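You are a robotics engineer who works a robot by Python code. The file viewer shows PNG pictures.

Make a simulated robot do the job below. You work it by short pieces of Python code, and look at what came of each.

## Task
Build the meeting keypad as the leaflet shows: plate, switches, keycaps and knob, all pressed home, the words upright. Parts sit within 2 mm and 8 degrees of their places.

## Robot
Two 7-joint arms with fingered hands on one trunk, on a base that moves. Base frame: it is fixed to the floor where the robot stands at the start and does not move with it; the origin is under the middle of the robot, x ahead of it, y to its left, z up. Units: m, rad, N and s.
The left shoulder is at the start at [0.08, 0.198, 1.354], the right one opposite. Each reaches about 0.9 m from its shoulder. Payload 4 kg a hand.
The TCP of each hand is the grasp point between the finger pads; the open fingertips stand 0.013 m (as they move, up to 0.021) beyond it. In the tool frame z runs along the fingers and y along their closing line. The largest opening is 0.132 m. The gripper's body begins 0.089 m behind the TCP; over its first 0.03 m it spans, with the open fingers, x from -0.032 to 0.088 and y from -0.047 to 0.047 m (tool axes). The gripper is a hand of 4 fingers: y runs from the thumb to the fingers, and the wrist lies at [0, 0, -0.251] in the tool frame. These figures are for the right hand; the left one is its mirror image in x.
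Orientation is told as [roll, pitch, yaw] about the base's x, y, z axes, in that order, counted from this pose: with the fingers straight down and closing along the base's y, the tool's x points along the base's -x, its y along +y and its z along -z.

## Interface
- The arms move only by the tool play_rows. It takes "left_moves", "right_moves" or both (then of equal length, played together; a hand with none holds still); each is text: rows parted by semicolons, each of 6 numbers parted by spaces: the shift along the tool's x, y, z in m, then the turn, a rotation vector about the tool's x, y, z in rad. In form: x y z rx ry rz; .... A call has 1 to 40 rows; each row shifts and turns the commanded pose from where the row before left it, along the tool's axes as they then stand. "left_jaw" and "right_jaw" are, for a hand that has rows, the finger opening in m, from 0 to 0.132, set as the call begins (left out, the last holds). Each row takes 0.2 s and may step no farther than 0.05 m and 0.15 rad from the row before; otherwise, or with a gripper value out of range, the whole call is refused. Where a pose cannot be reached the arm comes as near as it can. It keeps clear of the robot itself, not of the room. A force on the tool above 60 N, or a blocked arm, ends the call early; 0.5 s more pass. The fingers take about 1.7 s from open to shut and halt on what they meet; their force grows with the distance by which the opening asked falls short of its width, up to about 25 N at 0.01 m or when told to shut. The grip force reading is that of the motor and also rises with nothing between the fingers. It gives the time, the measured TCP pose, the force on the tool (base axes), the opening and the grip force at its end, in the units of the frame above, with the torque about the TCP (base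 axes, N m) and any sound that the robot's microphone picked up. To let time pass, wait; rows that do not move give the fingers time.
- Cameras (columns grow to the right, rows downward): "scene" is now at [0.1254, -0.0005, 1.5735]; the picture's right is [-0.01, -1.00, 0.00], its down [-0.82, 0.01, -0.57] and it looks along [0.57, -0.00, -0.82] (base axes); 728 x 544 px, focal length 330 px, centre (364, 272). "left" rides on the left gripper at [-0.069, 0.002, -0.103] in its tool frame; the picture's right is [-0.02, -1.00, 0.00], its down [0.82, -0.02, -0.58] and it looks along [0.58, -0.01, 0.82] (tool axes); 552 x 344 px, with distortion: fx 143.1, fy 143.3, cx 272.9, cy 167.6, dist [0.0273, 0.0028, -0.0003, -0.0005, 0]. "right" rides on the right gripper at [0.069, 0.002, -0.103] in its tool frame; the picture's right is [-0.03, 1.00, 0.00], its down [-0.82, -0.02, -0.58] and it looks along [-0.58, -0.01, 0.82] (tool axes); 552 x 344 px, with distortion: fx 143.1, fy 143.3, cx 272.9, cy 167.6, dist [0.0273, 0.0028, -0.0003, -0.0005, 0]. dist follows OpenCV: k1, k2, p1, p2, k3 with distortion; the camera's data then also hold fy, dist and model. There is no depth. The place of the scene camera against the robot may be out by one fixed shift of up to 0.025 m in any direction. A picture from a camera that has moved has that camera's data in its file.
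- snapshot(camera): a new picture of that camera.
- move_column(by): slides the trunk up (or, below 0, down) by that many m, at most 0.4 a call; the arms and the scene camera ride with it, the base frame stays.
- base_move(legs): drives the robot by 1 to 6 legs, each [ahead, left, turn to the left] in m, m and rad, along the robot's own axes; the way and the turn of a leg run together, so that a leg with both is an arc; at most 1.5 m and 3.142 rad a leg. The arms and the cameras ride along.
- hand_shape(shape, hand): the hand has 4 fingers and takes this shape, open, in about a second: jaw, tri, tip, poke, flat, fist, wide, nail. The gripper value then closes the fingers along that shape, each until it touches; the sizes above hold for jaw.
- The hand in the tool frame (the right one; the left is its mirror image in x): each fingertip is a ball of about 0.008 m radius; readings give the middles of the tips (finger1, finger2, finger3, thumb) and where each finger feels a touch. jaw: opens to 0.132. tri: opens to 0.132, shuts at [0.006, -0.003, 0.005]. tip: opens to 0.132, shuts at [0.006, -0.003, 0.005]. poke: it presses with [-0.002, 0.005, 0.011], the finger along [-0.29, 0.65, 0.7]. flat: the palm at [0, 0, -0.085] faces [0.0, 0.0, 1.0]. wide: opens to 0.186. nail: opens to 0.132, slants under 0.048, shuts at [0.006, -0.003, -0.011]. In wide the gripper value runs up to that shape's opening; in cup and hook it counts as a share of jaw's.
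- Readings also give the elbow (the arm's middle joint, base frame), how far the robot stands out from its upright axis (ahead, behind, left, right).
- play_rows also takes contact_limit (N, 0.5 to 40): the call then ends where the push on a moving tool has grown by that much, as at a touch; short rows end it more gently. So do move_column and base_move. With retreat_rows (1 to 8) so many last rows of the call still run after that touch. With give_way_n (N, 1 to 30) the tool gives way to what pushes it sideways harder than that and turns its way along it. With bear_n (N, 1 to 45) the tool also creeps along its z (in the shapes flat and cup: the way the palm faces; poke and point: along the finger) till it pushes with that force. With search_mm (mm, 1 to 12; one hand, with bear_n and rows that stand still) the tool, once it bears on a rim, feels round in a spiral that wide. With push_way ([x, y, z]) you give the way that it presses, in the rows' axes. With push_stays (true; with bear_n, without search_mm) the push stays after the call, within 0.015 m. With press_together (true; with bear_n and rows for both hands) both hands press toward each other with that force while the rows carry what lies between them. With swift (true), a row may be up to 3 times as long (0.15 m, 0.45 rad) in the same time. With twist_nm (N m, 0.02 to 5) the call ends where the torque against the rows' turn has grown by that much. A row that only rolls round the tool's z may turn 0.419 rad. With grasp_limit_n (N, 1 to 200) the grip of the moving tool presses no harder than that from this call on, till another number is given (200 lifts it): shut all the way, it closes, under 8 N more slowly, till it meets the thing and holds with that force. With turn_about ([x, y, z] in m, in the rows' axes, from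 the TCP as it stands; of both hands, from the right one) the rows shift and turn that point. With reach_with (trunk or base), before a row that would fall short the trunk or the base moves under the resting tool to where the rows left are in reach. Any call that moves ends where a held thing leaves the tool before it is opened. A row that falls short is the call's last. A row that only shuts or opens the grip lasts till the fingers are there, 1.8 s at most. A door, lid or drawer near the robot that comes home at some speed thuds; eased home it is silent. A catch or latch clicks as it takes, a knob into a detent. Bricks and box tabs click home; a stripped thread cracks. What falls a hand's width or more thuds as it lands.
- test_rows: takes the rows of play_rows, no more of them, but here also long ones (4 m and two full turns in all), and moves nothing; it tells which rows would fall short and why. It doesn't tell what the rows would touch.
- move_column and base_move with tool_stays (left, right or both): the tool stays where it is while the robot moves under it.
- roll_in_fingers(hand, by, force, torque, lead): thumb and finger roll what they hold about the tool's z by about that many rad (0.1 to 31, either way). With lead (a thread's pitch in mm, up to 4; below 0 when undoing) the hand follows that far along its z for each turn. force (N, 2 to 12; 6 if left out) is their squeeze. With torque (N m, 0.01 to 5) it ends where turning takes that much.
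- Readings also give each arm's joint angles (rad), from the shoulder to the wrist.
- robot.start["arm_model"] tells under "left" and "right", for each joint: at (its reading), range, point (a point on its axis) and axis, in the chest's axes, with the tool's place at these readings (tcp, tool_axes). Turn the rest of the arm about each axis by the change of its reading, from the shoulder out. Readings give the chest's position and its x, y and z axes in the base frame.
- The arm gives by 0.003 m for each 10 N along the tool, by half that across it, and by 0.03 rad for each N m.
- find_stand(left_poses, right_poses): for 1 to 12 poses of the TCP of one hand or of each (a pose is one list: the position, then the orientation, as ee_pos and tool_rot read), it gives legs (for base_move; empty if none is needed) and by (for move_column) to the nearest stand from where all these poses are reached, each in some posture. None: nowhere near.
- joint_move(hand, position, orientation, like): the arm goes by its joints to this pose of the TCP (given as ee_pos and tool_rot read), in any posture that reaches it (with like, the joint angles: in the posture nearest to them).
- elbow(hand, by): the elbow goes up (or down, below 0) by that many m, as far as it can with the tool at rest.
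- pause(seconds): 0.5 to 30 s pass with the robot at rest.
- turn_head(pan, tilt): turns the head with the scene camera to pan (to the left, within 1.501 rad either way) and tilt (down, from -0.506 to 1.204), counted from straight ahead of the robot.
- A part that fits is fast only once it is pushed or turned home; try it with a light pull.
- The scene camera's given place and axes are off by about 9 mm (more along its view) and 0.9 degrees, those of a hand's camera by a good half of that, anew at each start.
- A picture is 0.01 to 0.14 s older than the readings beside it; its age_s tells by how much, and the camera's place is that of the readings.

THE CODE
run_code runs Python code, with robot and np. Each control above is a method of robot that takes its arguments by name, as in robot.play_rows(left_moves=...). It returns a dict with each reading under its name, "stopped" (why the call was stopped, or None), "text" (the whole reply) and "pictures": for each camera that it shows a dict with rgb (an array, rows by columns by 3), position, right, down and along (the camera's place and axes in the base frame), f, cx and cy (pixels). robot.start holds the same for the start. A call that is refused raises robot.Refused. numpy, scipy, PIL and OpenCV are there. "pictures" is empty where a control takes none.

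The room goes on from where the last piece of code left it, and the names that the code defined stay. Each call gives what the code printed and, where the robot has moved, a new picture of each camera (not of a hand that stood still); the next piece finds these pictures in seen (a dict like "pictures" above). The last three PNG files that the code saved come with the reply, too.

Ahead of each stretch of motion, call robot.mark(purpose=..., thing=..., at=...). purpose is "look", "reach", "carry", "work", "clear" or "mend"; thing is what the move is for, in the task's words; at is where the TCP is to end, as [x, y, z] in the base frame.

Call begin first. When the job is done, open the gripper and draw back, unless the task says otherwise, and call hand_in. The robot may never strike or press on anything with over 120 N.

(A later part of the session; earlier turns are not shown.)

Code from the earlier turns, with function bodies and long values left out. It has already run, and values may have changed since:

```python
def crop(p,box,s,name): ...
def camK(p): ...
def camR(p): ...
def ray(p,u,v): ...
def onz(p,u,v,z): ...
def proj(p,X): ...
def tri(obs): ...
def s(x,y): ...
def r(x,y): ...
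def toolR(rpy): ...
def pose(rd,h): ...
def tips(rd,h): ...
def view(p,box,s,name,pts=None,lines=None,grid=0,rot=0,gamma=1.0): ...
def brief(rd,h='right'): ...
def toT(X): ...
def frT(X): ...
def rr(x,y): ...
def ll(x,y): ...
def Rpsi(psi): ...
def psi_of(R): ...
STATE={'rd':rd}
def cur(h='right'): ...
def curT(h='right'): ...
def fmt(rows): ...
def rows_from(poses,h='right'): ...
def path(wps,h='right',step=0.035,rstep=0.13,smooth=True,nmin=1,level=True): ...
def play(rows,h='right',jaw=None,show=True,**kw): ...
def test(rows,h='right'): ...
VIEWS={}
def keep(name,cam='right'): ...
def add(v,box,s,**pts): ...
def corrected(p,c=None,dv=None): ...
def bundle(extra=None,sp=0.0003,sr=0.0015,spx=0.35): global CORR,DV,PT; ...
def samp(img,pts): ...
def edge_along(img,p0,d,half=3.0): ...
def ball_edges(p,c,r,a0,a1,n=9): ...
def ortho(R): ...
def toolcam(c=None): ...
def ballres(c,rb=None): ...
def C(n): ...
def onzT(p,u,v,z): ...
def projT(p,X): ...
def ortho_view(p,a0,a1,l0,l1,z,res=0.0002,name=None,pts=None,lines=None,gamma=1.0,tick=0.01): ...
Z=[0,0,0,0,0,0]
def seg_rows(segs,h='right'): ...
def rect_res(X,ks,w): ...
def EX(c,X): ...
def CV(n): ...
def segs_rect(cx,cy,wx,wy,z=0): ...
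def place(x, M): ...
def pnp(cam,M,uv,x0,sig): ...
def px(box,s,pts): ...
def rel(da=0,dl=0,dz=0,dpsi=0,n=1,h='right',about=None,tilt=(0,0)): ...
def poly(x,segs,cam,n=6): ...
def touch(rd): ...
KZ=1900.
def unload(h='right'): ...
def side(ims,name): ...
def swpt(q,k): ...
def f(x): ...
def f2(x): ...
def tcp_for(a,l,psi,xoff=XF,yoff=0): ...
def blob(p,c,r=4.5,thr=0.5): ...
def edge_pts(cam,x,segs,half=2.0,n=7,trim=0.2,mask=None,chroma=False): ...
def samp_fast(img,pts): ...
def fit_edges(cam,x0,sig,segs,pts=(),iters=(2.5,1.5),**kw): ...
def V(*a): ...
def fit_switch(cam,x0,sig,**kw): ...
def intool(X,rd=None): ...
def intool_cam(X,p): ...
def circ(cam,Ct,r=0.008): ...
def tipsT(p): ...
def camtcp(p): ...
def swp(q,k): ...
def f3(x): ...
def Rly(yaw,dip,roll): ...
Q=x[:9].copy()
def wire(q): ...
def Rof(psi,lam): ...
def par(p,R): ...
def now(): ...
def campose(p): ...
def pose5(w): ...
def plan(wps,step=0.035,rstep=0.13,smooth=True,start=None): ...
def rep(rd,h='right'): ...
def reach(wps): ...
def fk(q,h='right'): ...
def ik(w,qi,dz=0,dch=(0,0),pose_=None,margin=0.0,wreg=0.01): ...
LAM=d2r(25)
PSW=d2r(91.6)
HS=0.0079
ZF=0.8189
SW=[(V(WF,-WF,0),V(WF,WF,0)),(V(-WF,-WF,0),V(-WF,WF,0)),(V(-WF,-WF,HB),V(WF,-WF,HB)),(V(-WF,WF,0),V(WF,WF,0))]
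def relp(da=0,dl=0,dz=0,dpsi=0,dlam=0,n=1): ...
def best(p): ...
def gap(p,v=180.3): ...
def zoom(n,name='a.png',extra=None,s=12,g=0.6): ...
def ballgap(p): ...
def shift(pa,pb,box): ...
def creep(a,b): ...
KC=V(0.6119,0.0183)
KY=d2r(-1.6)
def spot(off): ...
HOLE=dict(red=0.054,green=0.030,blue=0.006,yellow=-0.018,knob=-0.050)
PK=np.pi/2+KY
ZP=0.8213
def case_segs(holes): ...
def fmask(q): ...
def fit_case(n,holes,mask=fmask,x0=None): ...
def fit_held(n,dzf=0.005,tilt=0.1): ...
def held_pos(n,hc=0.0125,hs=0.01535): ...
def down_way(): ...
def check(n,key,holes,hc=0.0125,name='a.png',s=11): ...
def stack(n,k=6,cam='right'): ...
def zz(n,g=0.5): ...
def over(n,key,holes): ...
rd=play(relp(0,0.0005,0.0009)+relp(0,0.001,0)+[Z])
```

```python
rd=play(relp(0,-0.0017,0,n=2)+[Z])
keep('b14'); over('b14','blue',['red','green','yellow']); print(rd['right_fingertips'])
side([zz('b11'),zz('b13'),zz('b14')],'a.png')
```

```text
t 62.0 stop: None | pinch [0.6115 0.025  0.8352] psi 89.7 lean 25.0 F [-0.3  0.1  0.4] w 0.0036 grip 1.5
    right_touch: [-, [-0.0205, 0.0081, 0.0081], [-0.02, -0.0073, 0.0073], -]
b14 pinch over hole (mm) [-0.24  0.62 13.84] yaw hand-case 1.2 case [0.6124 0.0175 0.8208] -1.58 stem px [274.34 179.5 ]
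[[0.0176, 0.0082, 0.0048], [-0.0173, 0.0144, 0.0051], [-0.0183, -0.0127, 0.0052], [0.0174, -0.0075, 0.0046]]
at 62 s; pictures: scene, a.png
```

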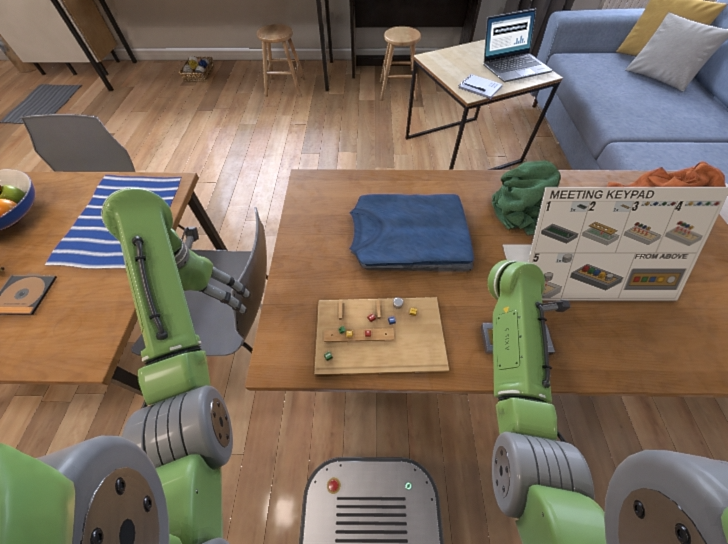

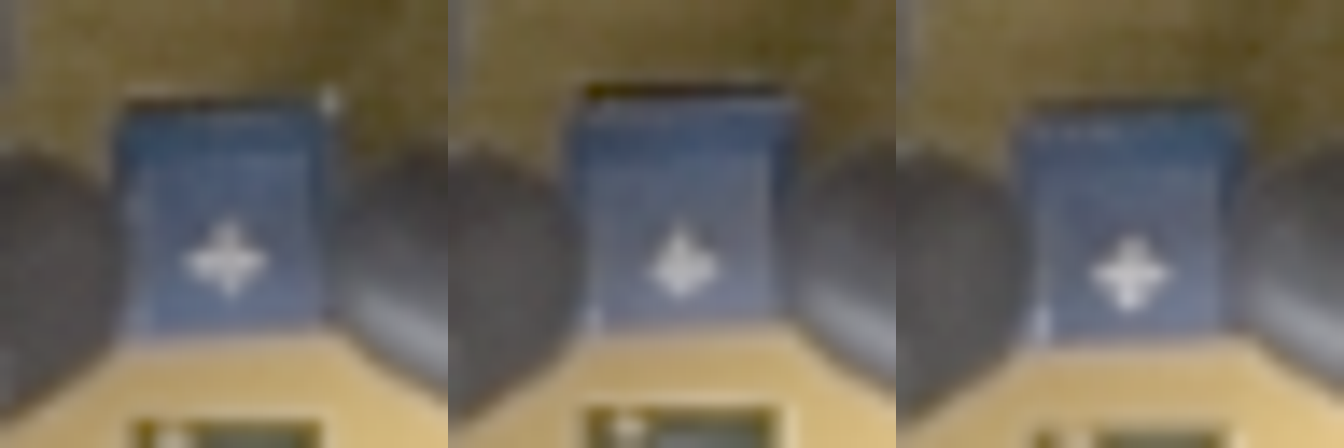

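```python
creep('b13','b14')
rd=play([Z]*2,jaw=0.022)
keep('b15'); o,xk,w=over('b15','blue',['red','green','yellow']); print(rd['right_fingertips'])
def standing(n,key,xk,zoff=0.0025,name=None,s=16):
    """fit a switch that stands in the plate; zoff: flange top over the plate"""
    cam=C(n); t=place(xk,V(0,HOLE[key],zoff))[0]; x0=np.r_[t,xk[3],0,0]; c=blob(cam,projT(cam,place(x0,V(0,0,HS)))[0])
    x,E,res=fit_edges(cam,x0,[.003,.003,.0002,.1,.2,.2],SW,pts=[(V(0,0,HS),c,0.15)],chroma=True,n=11,trim=0.1)
    print('flange off (mm)',np.round((x[:3]-t)*1000,2),'yaw, tilts',np.round(np.degrees([x[3]-xk[3],x[4],x[5]]),1),res)
    uv=projT(cam,t)[0].astype(int)
    return view(VIEWS[n],(uv[0]-20,uv[1]-20,uv[0]+20,uv[1]+20),s,name,pts=projT(cam,place(x0,V(0,0,HS))),lines=poly(x0,segs_rect(0,0,0.0158,0.0158,0),cam),gamma=0.6)
side([standing('b15','blue',xk,0.0025),standing('b15','blue',xk,0.0065)],'a.png')
```

```text
left finger [ 0.01 -0.02] right finger [ 0.01 -0.02] switch [0.06 0.49]
t 63.3 stop: None | pinch [0.6115 0.0235 0.8348] psi 89.7 lean 25.2 F [-0.   0.4 -0.1] w 0.0209 grip 0.1
b15 pinch over hole (mm) [-0.75 -0.42 13.53] yaw hand-case 1.2 case [0.6121 0.0182 0.8213] -1.67 stem px [273.99 180.32]
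[[0.0181, 0.0193, 0.0046], [-0.018, 0.0181, 0.0057], [-0.0182, -0.0193, 0.0059], [0.0179, -0.0195, 0.0047]]
flange off (mm) [-0.17  2.09  0.03] yaw, tilts [ 0.9 -4.  -1.6] [0.25, -0.32, -0.77, 0.5]
flange off (mm) [-0.22  1.06 -0.02] yaw, tilts [ 0.9 -3.8 -1.7] [0.52, -0.53, -0.4, 0.28]
at 63 s; pictures: scene, right, a.png
```

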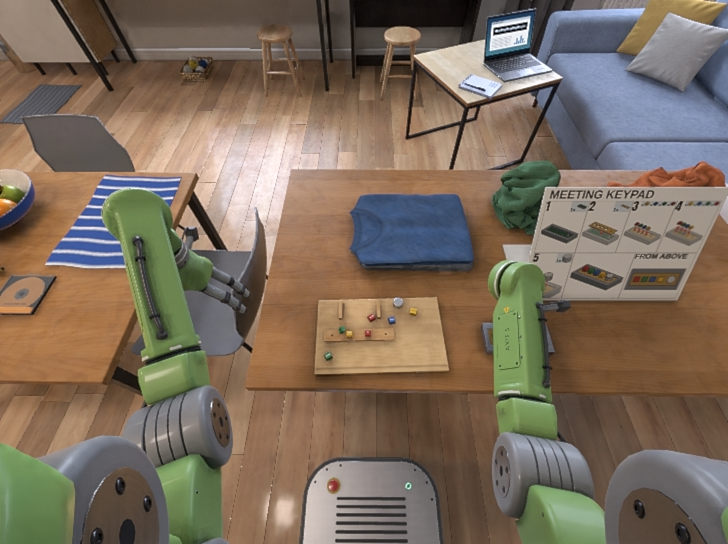

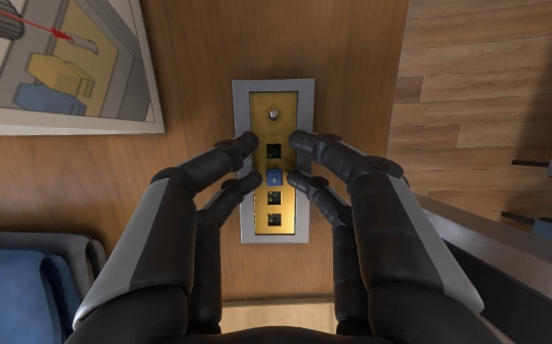

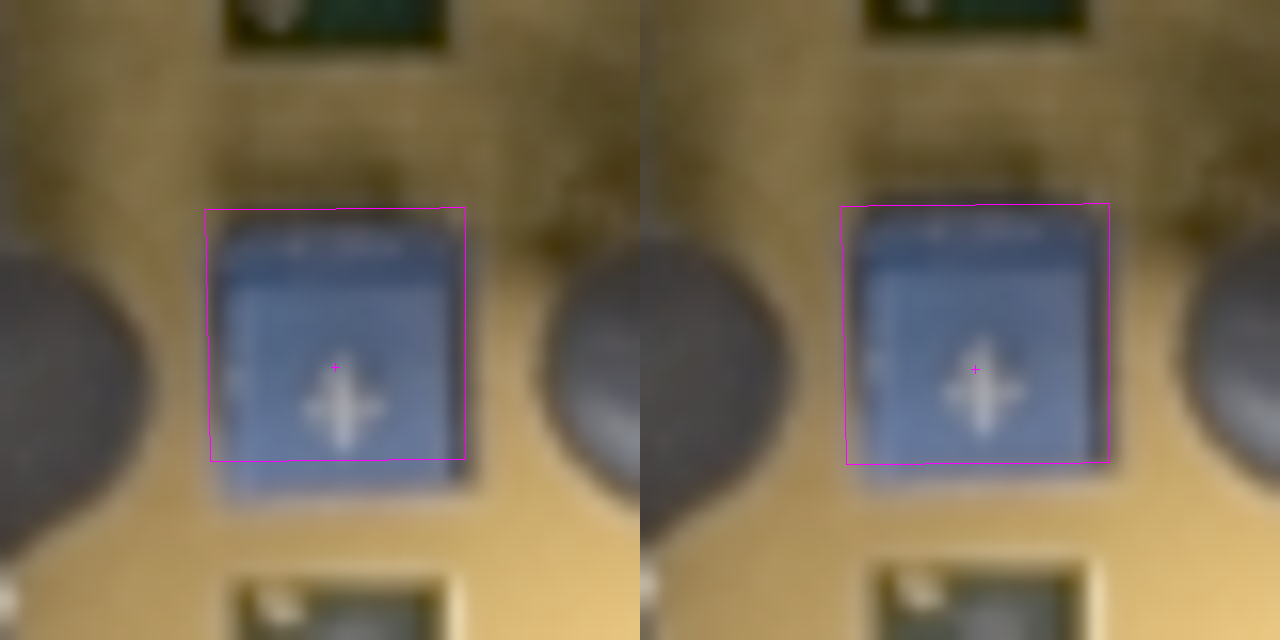

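```python
rd=play(relp(0.0007,0.0006,0.0115,n=2))
rd=play([Z]*8,jaw=0.0,grasp_limit_n=200,bear_n=15,push_way=down_way())
keep('b16'); o,xk,w=over('b16','blue',['red','green','yellow']); print(rd['right_fingertips'])
view(VIEWS['b16'],(225,140,325,240),9,'a.png',gamma=0.7)
```

```text
t 64.2 stop: None | pinch [0.6128 0.0249 0.8475] psi 89.7 lean 25.2 F [-1.   0.1 -0.1] w 0.021 grip 0.0
t 66.5 stop: None | pinch [0.6135 0.0268 0.8403] psi 89.6 lean 24.8 F [-3.4 -0.2 15.4] w 0.0 grip 4.8
    right_touch: [-, [-0.0211, -0.0003, 0.0106], [-0.023, -0.0058, 0.0141], -]
b16 pinch over hole (mm) [ 1.26  1.31 19.16] yaw hand-case 1.2 case [0.6119 0.0195 0.8222] -1.60 stem px [273.6  187.31]
[[0.0185, 0.0071, 0.0061], [-0.0182, 0.0032, 0.0047], [-0.0175, -0.0079, 0.0062], [0.0177, -0.0047, 0.0049]]
at 67 s; pictures: scene, right, a.png
```

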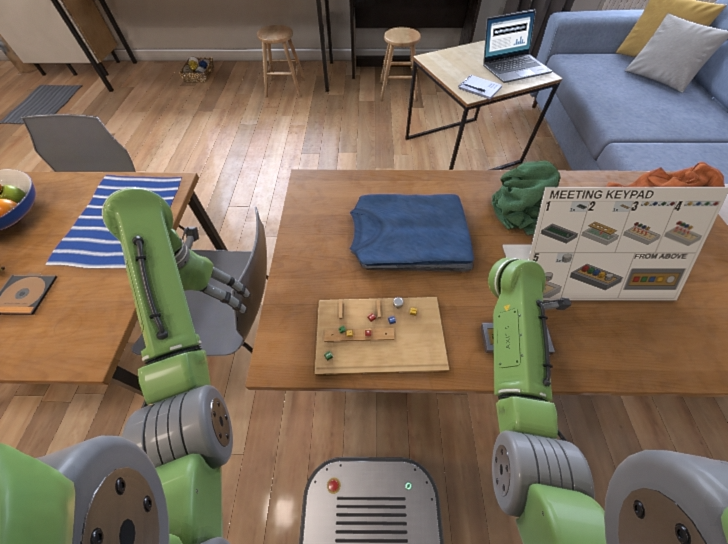

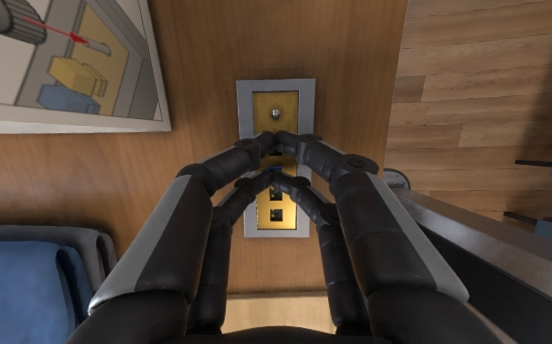

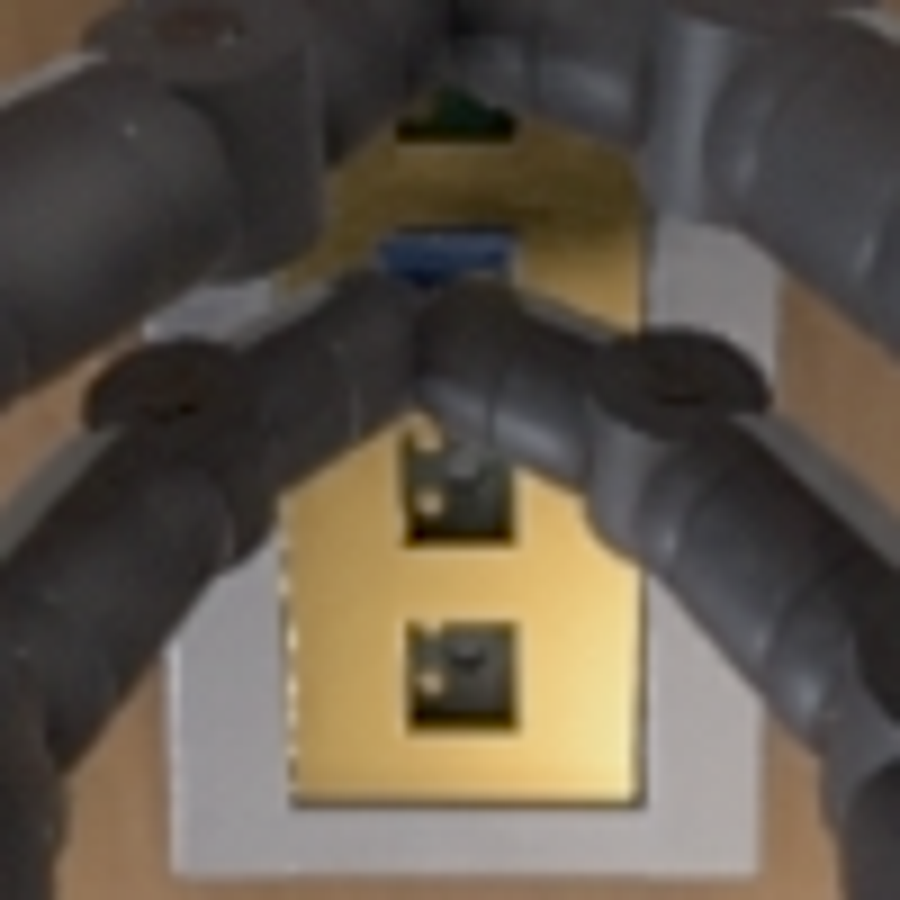

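```python
rd=play([Z]*6,bear_n=25,push_way=down_way())
keep('b17'); o,xk,w=over('b17','blue',['red','green','yellow']); print(rd['right_fingertips']); print([k for k in rd if k not in robot.start])
side([view(VIEWS['b16'],(245,150,305,210),9,None,gamma=0.7),view(VIEWS['b17'],(245,150,305,210),9,None,gamma=0.7)],'a.png')
```

```text
t 68.2 stop: None | pinch [0.614  0.0259 0.8406] psi 89.8 lean 24.9 F [-3.  -1.3 23.3] w 0.0 grip 11.4
    right_touch: [-, [-0.0217, 0.0008, 0.0114], [-0.0233, -0.0056, 0.0144], -]
b17 pinch over hole (mm) [ 1.82  0.98 18.61] yaw hand-case 1.5 case [0.6123 0.0173 0.8198] -1.79 stem px [274.04 187.34]
[[0.0178, 0.0059, 0.0057], [-0.0182, 0.0032, 0.0047], [-0.0175, -0.0079, 0.0062], [0.0177, -0.0047, 0.0049]]
['left_mean force', 'right_mean force', 'right_touch', "right joints allow a turn about the tool's z of"]
at 68 s; pictures: scene, a.png
```

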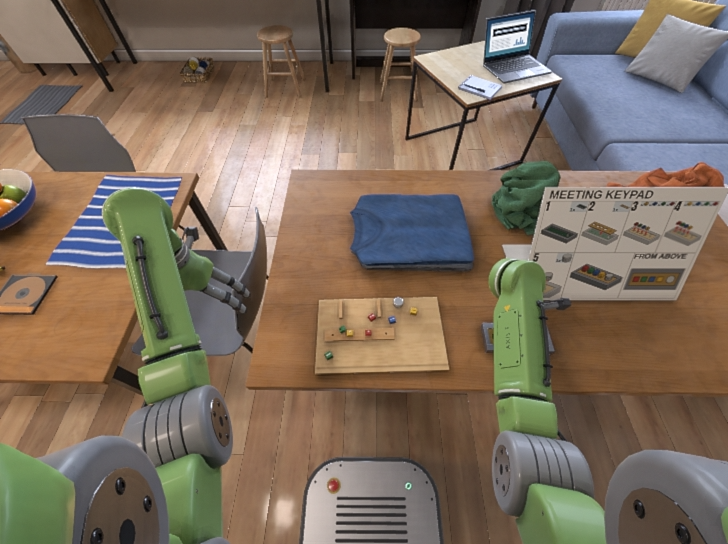

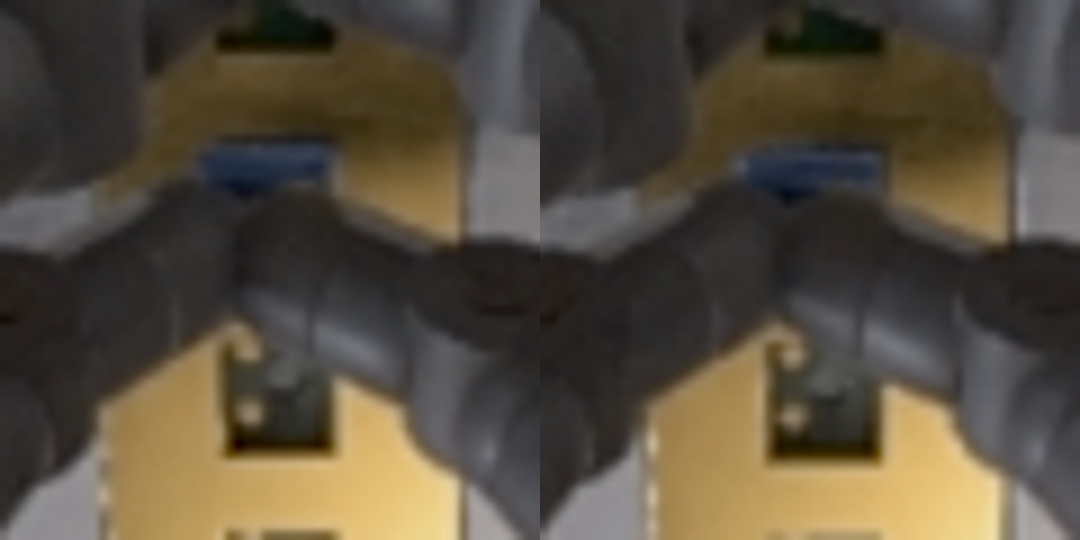

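```python
def start_unloaded():
    p,R=cur(); F=np.array(STATE['rd']['right_force']); 
    return (p-[0,0,F[2]/KZ] if F[2]>2 else p),R
w=now()
robot.mark(purpose='reach',thing='red switch',at=pose5((0.624,0.3866,0.824,PSW,LAM))[0].tolist())
rows=plan([(w[0],w[1],0.852,PK,LAM),(0.615,0.125,0.852,PK,LAM)],step=0.022,start=start_unloaded())
rd=play(rows,jaw=0.026)
p=keep('b18'); cam=C('b18'); print(toT(cam['position']),rd['right_fingertips'])
def mask2(q):
    u,v=q
    return not(v>127 and (u<258 or u>288))
x,E,res=fit_edges(cam,np.r_[KC,ZP,KY,0,0],[.004,.004,.003,.03,.005,.005],case_segs(['red','green','yellow']),iters=(4,2.5,1.5),mask=mask2,n=15,trim=0.1); print(x[:3],np.degrees(x[3:]),res); xk=x
t=place(xk,V(0,HOLE['blue'],0))[0]; uv=projT(cam,t)[0].astype(int)
def wire_at(key,xk,dz=0): return [projT(cam,place(xk,w_+V(0,HOLE[key],dz-Q[4]))) for w_ in wire(Q)[2:]]
c=blob(cam,projT(cam,t+[0,0,0.0105])[0],r=5.5)
print('stem top over plate',[ (z,np.round((projT(cam,t+[0,0,z/1000])[0]-c),2)) for z in (9,10,11,12,13)])
box=(uv[0]-22,uv[1]-32,uv[0]+22,uv[1]+28)
side([view(p,box,13,None,gamma=0.7),view(p,box,13,None,lines=wire_at('blue',xk),pts=[e[1] for e in E],gamma=0.7)],'a.png')
```

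```text
t 70.2 stop: None | pinch [0.6142 0.1247 0.8492] psi 88.2 lean 25.1 F [ 1.   0.7 -0.7] w 0.0266 grip 0.1
[0.6151 0.0925 0.9749] [[0.0179, 0.0207, 0.005], [-0.018, 0.0215, 0.0043], [-0.0183, -0.021, 0.005], [0.0179, -0.0211, 0.0045]]
[0.6138 0.0192 0.8197] [-1.5386 -0.0854  0.1247] [None, -0.0, 0.45, -0.46, 0.09, 0.0, -0.04, 0.12, 0.11, 0.1, 0.04, 0.17, -0.01, 0.08, 0.0, 0.32]
stem top over plate [(9, array([3.81, 0.03])), (10, array([ 3.78, -0.56])), (11, array([ 3.76, -1.15])), (12, array([ 3.73, -1.76])), (13, array([ 3.7 , -2.37]))]
at 70 s; pictures: scene, right, a.png
```

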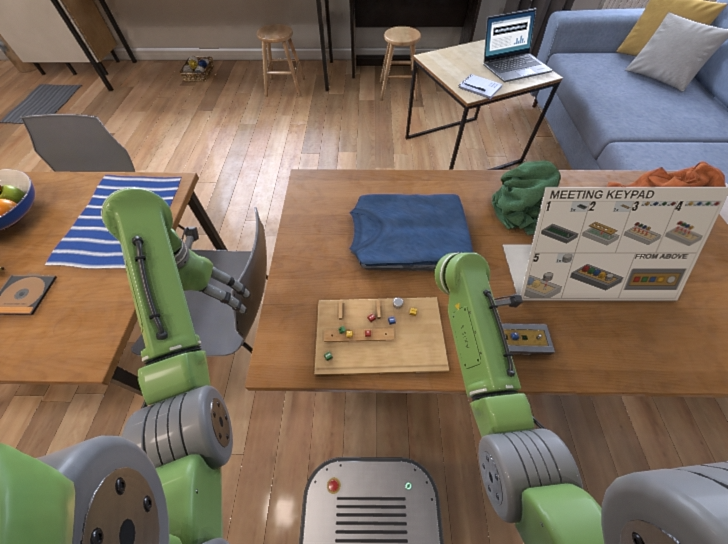

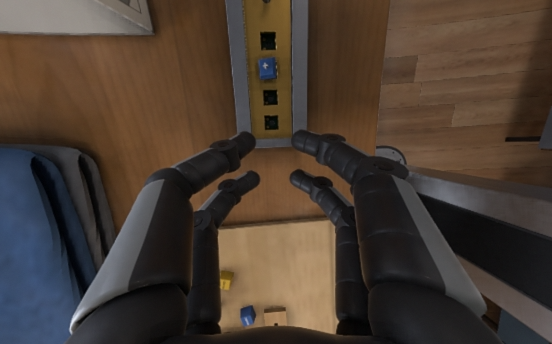

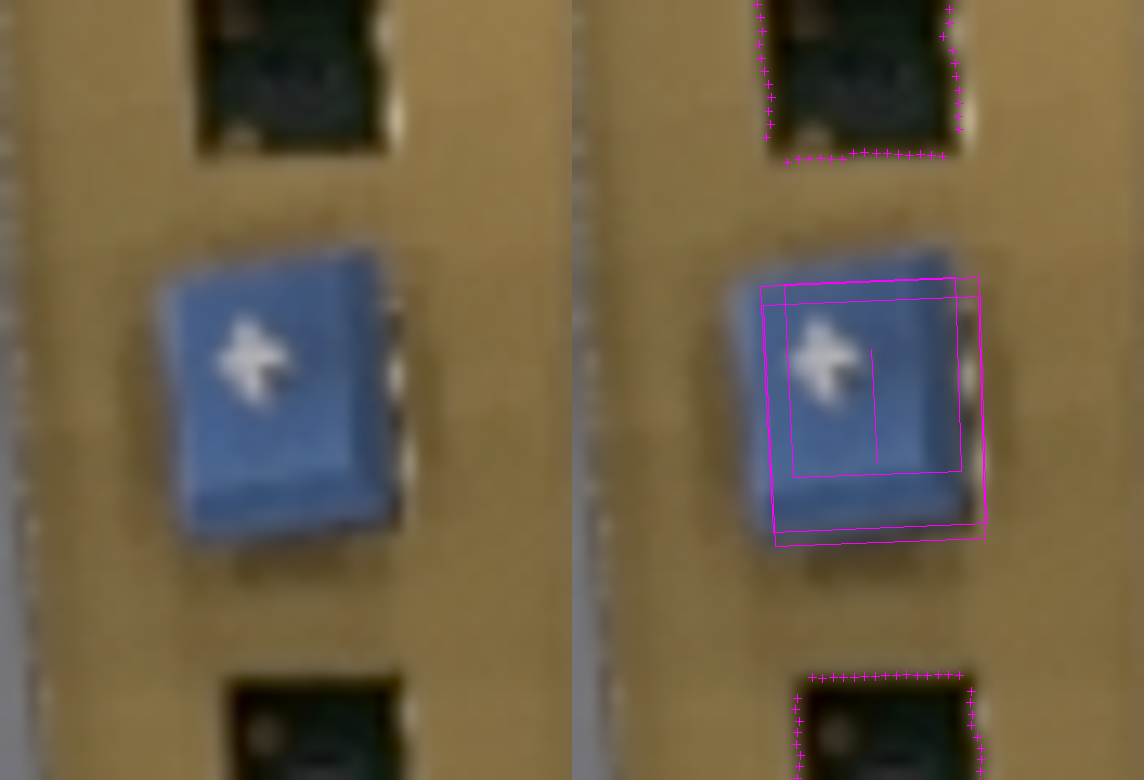

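```python
stack('b18'); print(box)
view(VIEWS['b18s'],(252,52,286,88),28,'a.png',gamma=0.65,grid=5)
```

```text
differences [np.float64(4.16), np.float64(5.09), np.float64(0.85), np.float64(4.12), np.float64(7.77)]
(np.int64(246), np.int64(38), np.int64(290), np.int64(98))
at 70 s; pictures: a.png
```

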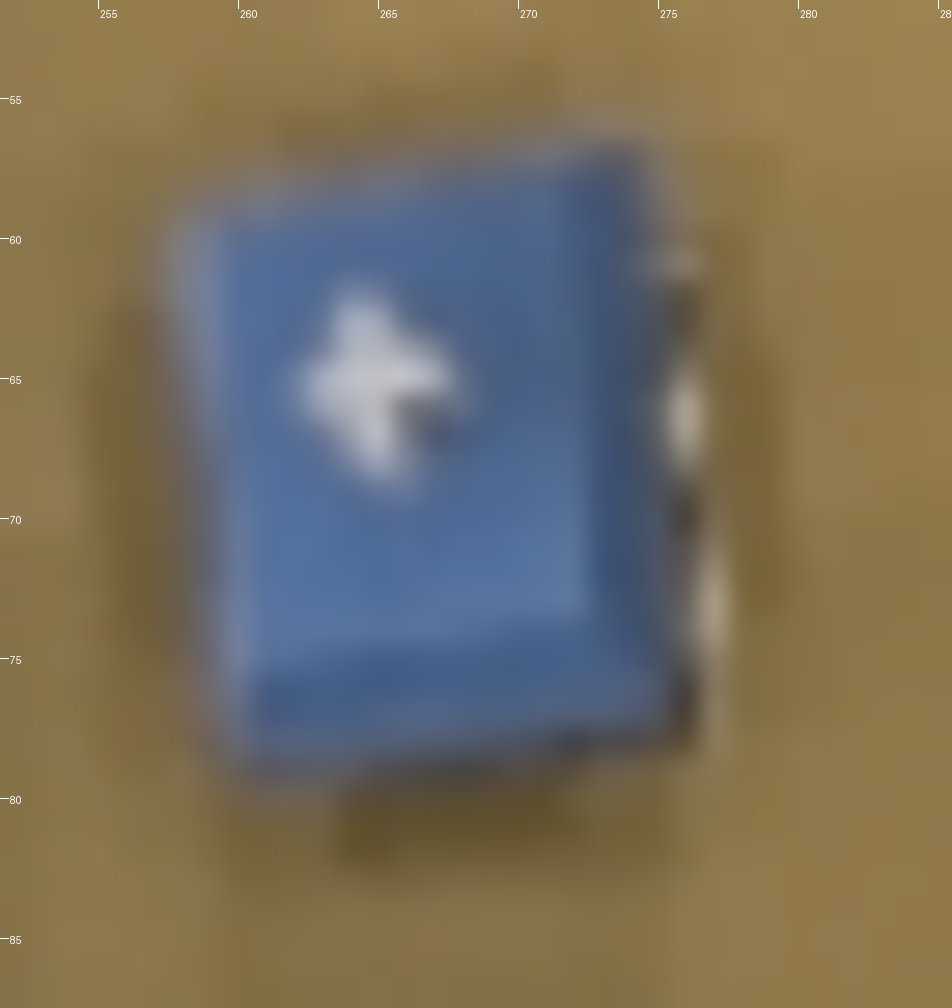

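```python
def M_(keys): return np.array([swp(Q,k) for k in keys])-V(0,0,Q[4])   # origin: flange's underside
D={('top',1,-1):(205,195),('top',-1,-1):(560,140),('top',-1,1):(595,620),('top',1,1):(245,672),('ft',-1,-1):(645,130),('ft',-1,1):(672,712),('ft',1,1):(225,775),('ft',1,-1):(165,205),('stem',0,0):(368,382)}
t=place(xk,V(0,HOLE['blue'],0))[0]
for dz in (0.001,0.002,0.003,0.004):
    x,e=pnp(C('b18'),M_(D),px((252,52),28,D.values()),np.r_[t+[0,0,dz],xk[3],0,0.2],[.005,.005,.00005,.2,.4,.4])
    low=place(x,M_([('low',a,b) for a in (-1,1) for b in (-1,1)]))-t; fb=place(x,M_([('fb',a,b) for a in (-1,1) for b in (-1,1)]))-t
    print('dz',dz,'off',np.round((x[:3]-t)*1000,2),'yaw,tilts',np.round(np.degrees([x[3]-xk[3],x[4],x[5]]),1),'rms',np.sqrt((e**2).mean()).round(2),'\n  foot',np.round(low*1000,1).tolist(),'\n  flange',np.round(fb*1000,1).tolist())
```

```text
dz 0.001 off [ 1.5  -1.01  1.  ] yaw,tilts [ 1.4 -9.6 10.7] rms 0.36 
  foot [[-6.0, -8.4, -1.5], [-6.2, 5.0, -3.7], [7.3, -8.6, -4.0], [7.1, 4.7, -6.2]] 
  flange [[-6.2, -8.7, 3.8], [-6.4, 6.9, 1.2], [9.4, -8.9, 0.8], [9.2, 6.6, -1.8]]
dz 0.002 off [ 1.48 -0.53  2.  ] yaw,tilts [ 1.3 -9.3 10.9] rms 0.36 
  foot [[-6.0, -7.9, -0.5], [-6.2, 5.5, -2.7], [7.2, -8.1, -3.0], [7.1, 5.2, -5.2]] 
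  flange [[-6.2, -8.2, 4.8], [-6.4, 7.4, 2.2], [9.3, -8.5, 1.8], [9.1, 7.1, -0.8]]
dz 0.003 off [ 1.45 -0.05  3.  ] yaw,tilts [ 1.3 -9.1 11.1] rms 0.32 
  foot [[-6.1, -7.4, 0.5], [-6.2, 6.0, -1.6], [7.2, -7.6, -2.1], [7.1, 5.7, -4.2]] 
  flange [[-6.2, -7.7, 5.8], [-6.4, 7.9, 3.3], [9.3, -8.0, 2.7], [9.1, 7.6, 0.2]]
dz 0.004 off [1.43 0.43 4.  ] yaw,tilts [ 1.2 -8.8 11.3] rms 0.31 
  foot [[-6.1, -6.9, 1.5], [-6.3, 6.5, -0.5], [7.1, -7.2, -1.1], [7.0, 6.2, -3.2]] 
  flange [[-6.2, -7.2, 6.7], [-6.4, 8.4, 4.3], [9.2, -7.5, 3.7], [9.1, 8.1, 1.3]]
at 70 s; pictures: none, as the robot has not moved
```

```python
h=spot(HOLE['blue']); 
robot.mark(purpose='mend',thing='blue switch',at=pose5((h[0]+0.0186,h[1]-0.004,0.84,PK,LAM))[0].tolist())
rows=plan([(h[0]+0.0183,h[1]+0.004,0.853,PK,LAM),(h[0]+0.0183,h[1]-0.0045,0.8485,PK,LAM)],step=0.022)
rd=play(rows+[Z])
p=keep('b19')
def mask3(q):
    u,v=q
    if 127<v<207 and (u<256 or u>291): return False
    if v>=207 and (u<232 or u>320): return False
    return True
def over(n,key,holes,mask=fmask):
    cam=C(n); x,E,res=fit_edges(cam,np.r_[KC,ZP,KY,0,0],[.004,.004,.01,.03,.005,.005],case_segs(holes),iters=(3.5,2,1.5),mask=mask,n=15,trim=0.1)
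    w=par(*campose(VIEWS[n])); o=w[:3]-place(x,V(0,HOLE[key],0))[0]; STATE['E']=E
    print(n,'pinch over hole (mm)',np.round(o*1000,2),'yaw hand-case %.1f'%np.degrees(w[3]-np.pi/2-x[3]),'case',x[:3],'%.2f'%np.degrees(x[3])); return o,x,w
o,xk,w=over('b19','blue',['red','green','yellow'],mask3); print(rd['right_fingertips'])
view(p,(235,70,345,240),6,'a.png',pts=[e[1] for e in STATE['E']],gamma=0.7)
```

```text
t 71.9 stop: None | pinch [0.6299 0.0206 0.851 ] psi 88.6 lean 25.0 F [ 1.  -0.1  0.1] w 0.0266 grip 0.1
b19 pinch over hole (mm) [17.52 -4.06 29.35] yaw hand-case 0.1 case [0.612  0.0179 0.8221] -1.64
[[0.0179, 0.0207, 0.005], [-0.018, 0.0215, 0.0043], [-0.0183, -0.021, 0.005], [0.0179, -0.0211, 0.0045]]
at 72 s; pictures: scene, right, a.png
```

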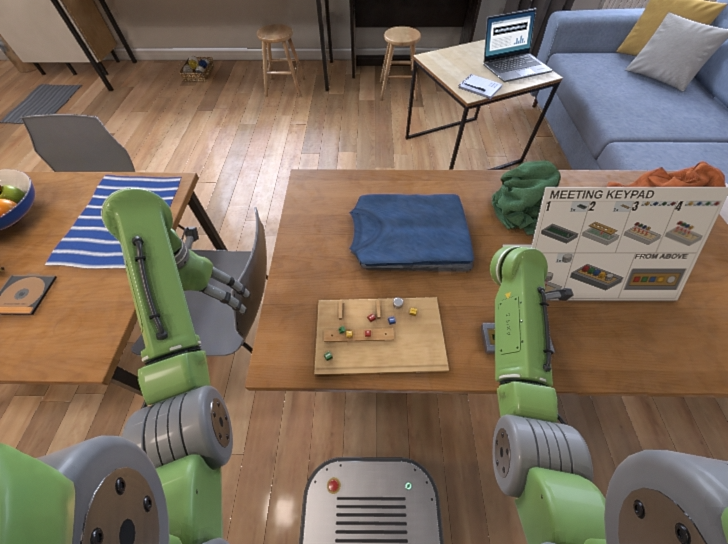

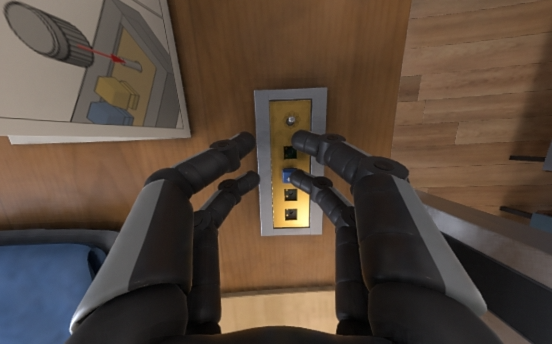

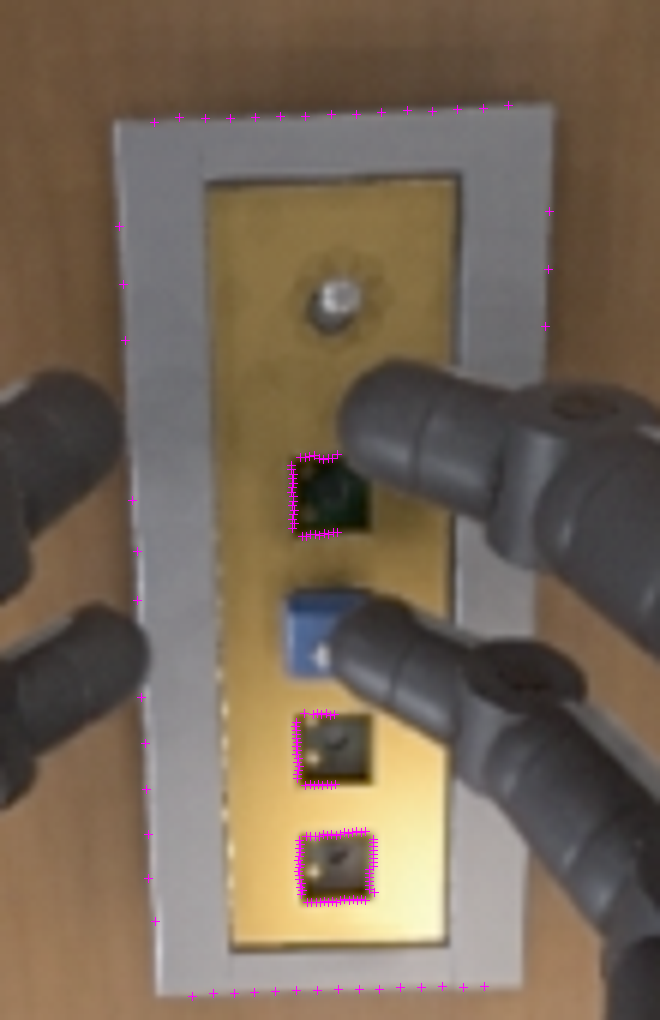

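```python
def way(da,dl,dz=-1):
    v=frT([da,dl,dz]); v=cur()[1].T@v; return (v/np.linalg.norm(v)).tolist()
rd=play(relp(0.0017,0.0002,-0.0035)+[Z]*7,bear_n=6,push_way=way(-0.3,-0.15))
p=keep('b20'); o,xk,w=over('b20','blue',['red','green','yellow'],mask3); print(rd['right_fingertips'])
def touchT(p,xk,key):
    o_,R=campose(p); t=place(xk,V(0,HOLE[key],0))[0]; T_=p['rd'].get('right_touch')
    return [np.round((toT(o_+R@np.array(q,float))-t)*1000,1).tolist() for q in (T_ or []) if q is not None and not isinstance(q,str)]
print(rd.get('right_touch'))
side([view(VIEWS['b19'],(265,150,325,210),10,None,gamma=0.7),view(p,(265,150,325,210),10,None,gamma=0.7,lines=wire_at('blue',xk) if (cam:=C('b20')) else None)],'a.png')
```

```text
t 73.7 stop: None | pinch [0.6289 0.0204 0.843 ] psi 88.6 lean 25.1 F [-0.7 -0.5  7.7] w 0.0268 grip 0.0
    right_touch: [-, [-0.023, 0.0191, 0.0142], -, -]
b20 pinch over hole (mm) [17.58 -4.84 21.29] yaw hand-case 0.1 case [0.6133 0.0178 0.8213] -1.58
[[0.0179, 0.0207, 0.005], [-0.0175, 0.0196, 0.0053], [-0.0183, -0.021, 0.005], [0.0179, -0.0211, 0.0045]]
[None, [-0.023, 0.0191, 0.0142], None, None]
at 74 s; pictures: scene, right, a.png
```

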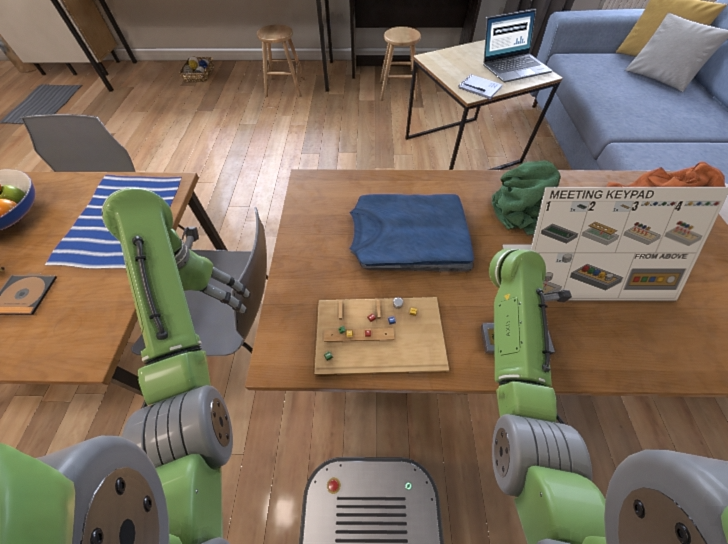

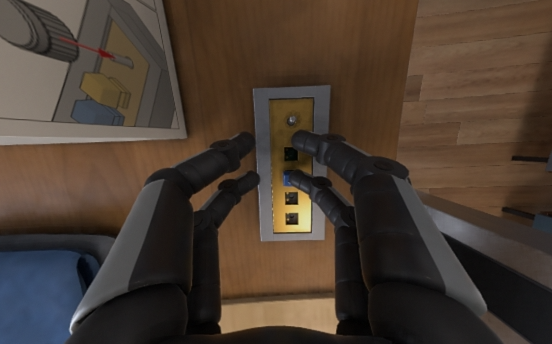

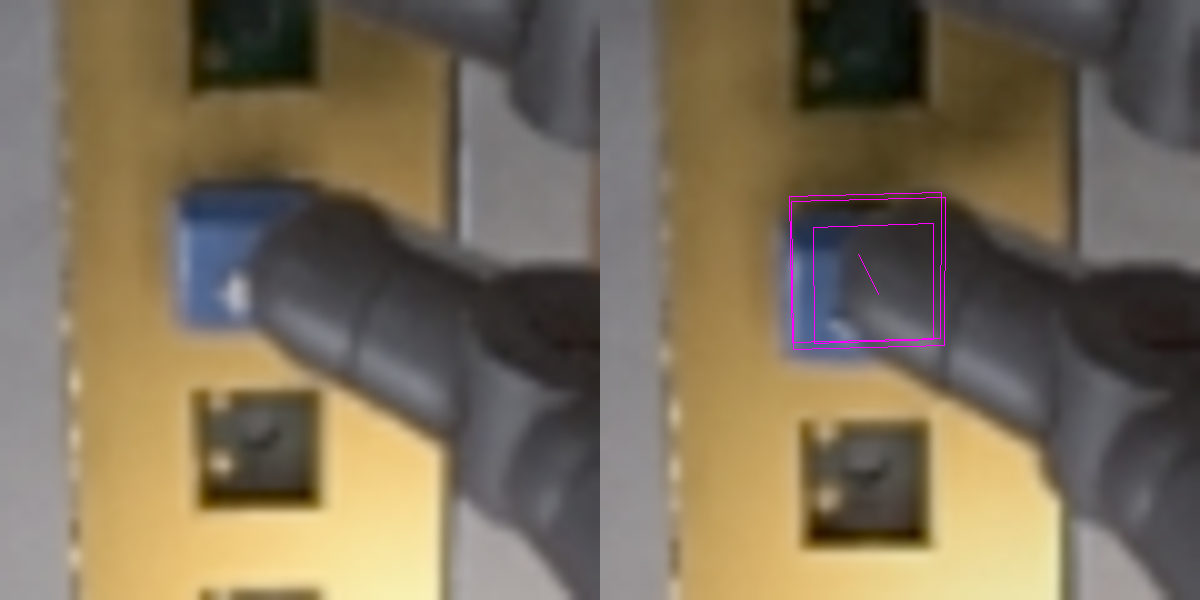

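```python
stack('b20')
a=view(VIEWS['b19'],(276,162,302,190),20,None,gamma=0.6,grid=5); b=view(VIEWS['b20s'],(276,162,302,190),20,None,gamma=0.6,grid=5); side([a,b],'a.png')
im=VIEWS['g8']['rgb'].astype(float); g=im[...,1]; g=np.clip((g-60)/(130-60),0,1)*255
view(np.repeat(g[...,None],3,2).astype(np.uint8),(238,76,276,116),24,'b.png',grid=5)
```

```text
differences [np.float64(1.15), np.float64(4.14), np.float64(1.99), np.float64(6.75), np.float64(0.89)]
at 74 s; pictures: a.png, b.png
```

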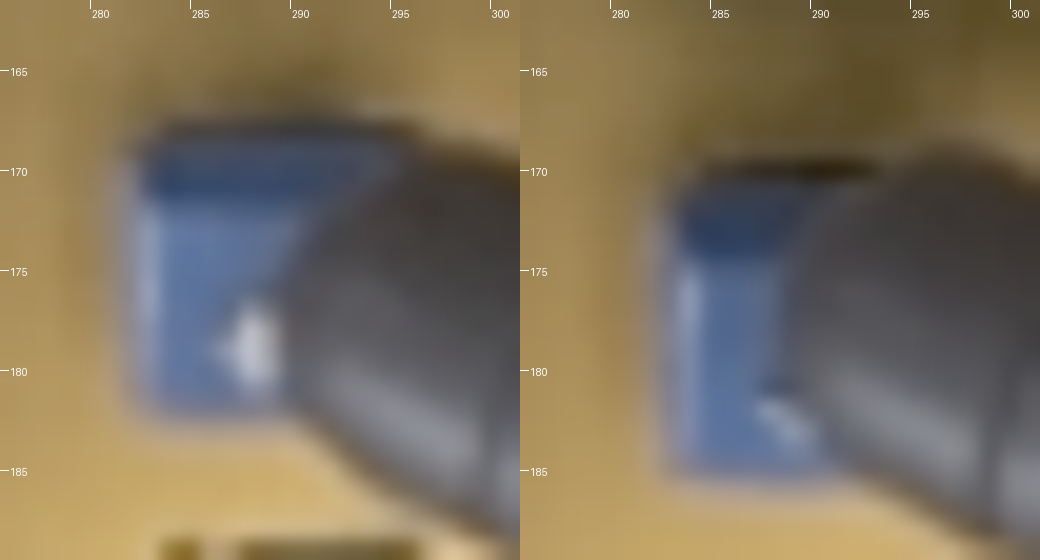

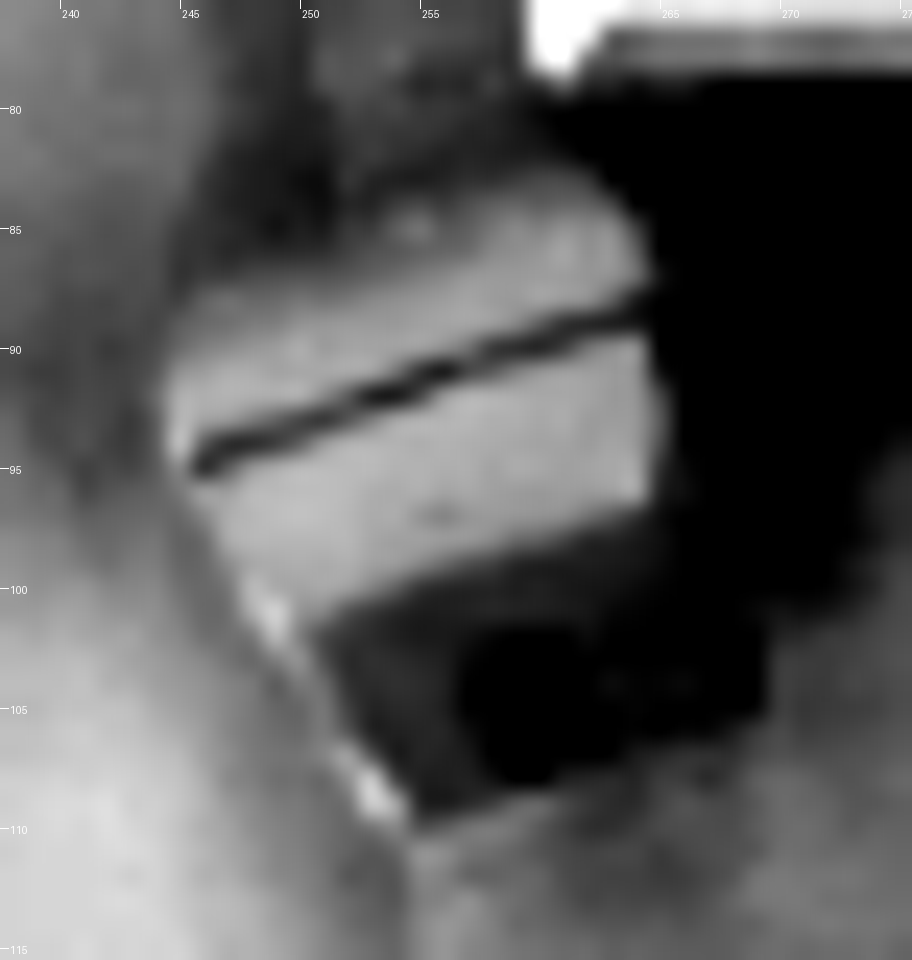

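```python
rd=play([Z]*6,bear_n=16,push_way=way(-0.3,0.0))
p=keep('b21'); o,xk,w=over('b21','blue',['red','green','yellow'],mask3); print(rd['right_fingertips'],touchT(p,xk,'blue')); cam=C('b21')
side([view(VIEWS['b20'],(265,150,325,210),10,None,gamma=0.7),view(p,(265,150,325,210),10,None,gamma=0.7,lines=wire_at('blue',xk))],'a.png')
```

```text
t 75.1 stop: None | pinch [0.6289 0.0192 0.8379] psi 88.7 lean 25.1 F [-3.3 -1.4 16.9] w 0.027 grip 0.0
    right_touch: [-, [-0.0223, 0.0191, 0.0135], -, -]
    heard: snap
b21 pinch over hole (mm) [16.26 -5.16 16.12] yaw hand-case -0.1 case [0.6122 0.0192 0.8215] -1.31
[[0.0179, 0.0207, 0.005], [-0.0176, 0.0209, 0.0048], [-0.0183, -0.021, 0.005], [0.0179, -0.0211, 0.0045]] [[-2.9, -4.4, 6.7]]
at 75 s; pictures: scene, right, a.png
```

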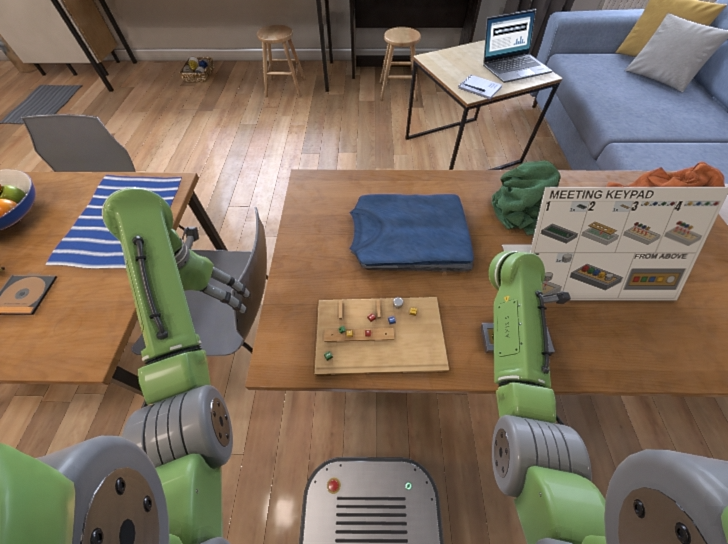

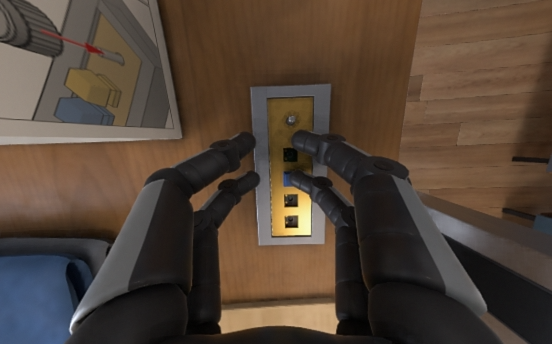

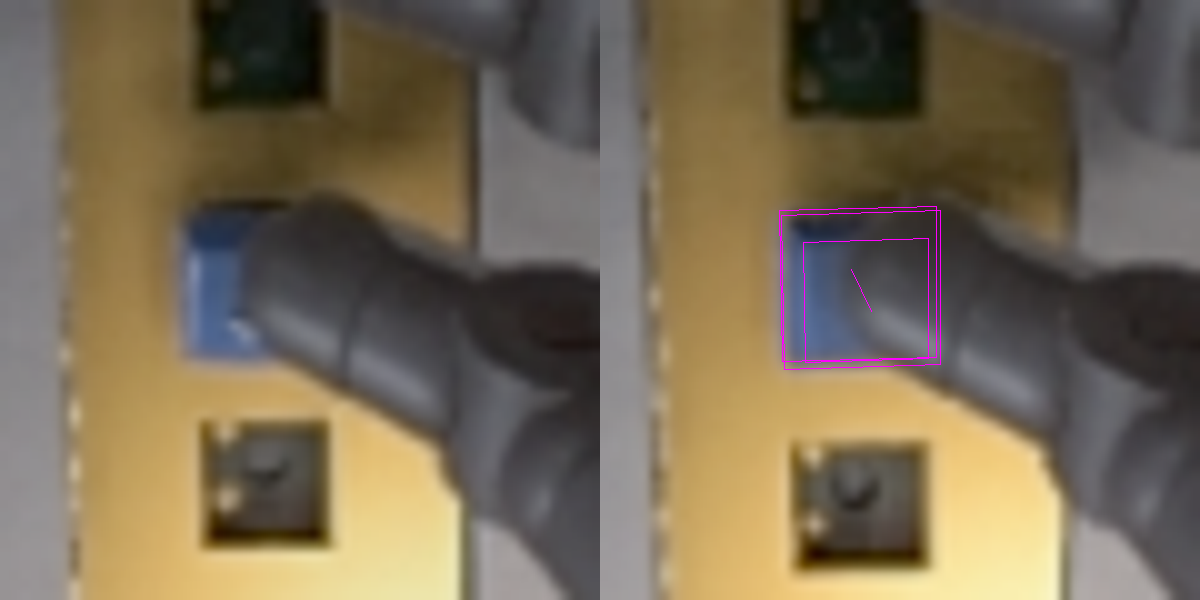

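```python
w=now(); SWP=dict(red=V(0.6241,0.3866),yellow=V(0.6222,0.4323))
robot.mark(purpose='reach',thing='red switch',at=pose5((*SWP['red'],0.8247,PSW,LAM))[0].tolist())
rows=plan([(w[0],w[1]+0.002,0.853,PK,LAM),(0.626,0.08,0.858,PK,LAM),(0.624,0.35,0.858,PSW,LAM),(*SWP['red'],0.846,PSW,LAM),(*SWP['red'],0.836,PSW,LAM)],step=0.035,start=start_unloaded())
rd=play(rows+[Z])
def see_switch(n,xy,name='a.png'):
    p=keep(n); wc=par(*campose(p)); cam=C(n)
    x,E,res,c=fit_switch(cam,[*xy,ZF,0.027,0,0],[.005,.005,.0002,.1,.001,.001]); wb=best(p)
    print('switch',x[:3],'yaw %.1f'%np.degrees(x[3]),res,'offset from pinch (mm)',np.round((x[:2]-wc[:2])*1000,2),'pinch z cam/best %.4f %.4f'%(wc[2],wb[2]))
    view(p,(232,150,318,205),11,name,lines=poly(x,SW,cam),pts=[c],gamma=0.65); return x,wc,wb
x,wc,wb=see_switch('s1',SWP['red'])
```

```text
t 78.9 stop: None | pinch [0.6246 0.3867 0.8348] psi 91.2 lean 24.9 F [-0.2  0.  -0.2] w 0.0263 grip 0.1
switch [0.6255 0.3862 0.8188] yaw 3.4 [1.05, -0.36, 0.44, -0.43] offset from pinch (mm) [0.35 0.07] pinch z cam/best 0.8353 0.8351
at 79 s; pictures: scene, right, a.png
```

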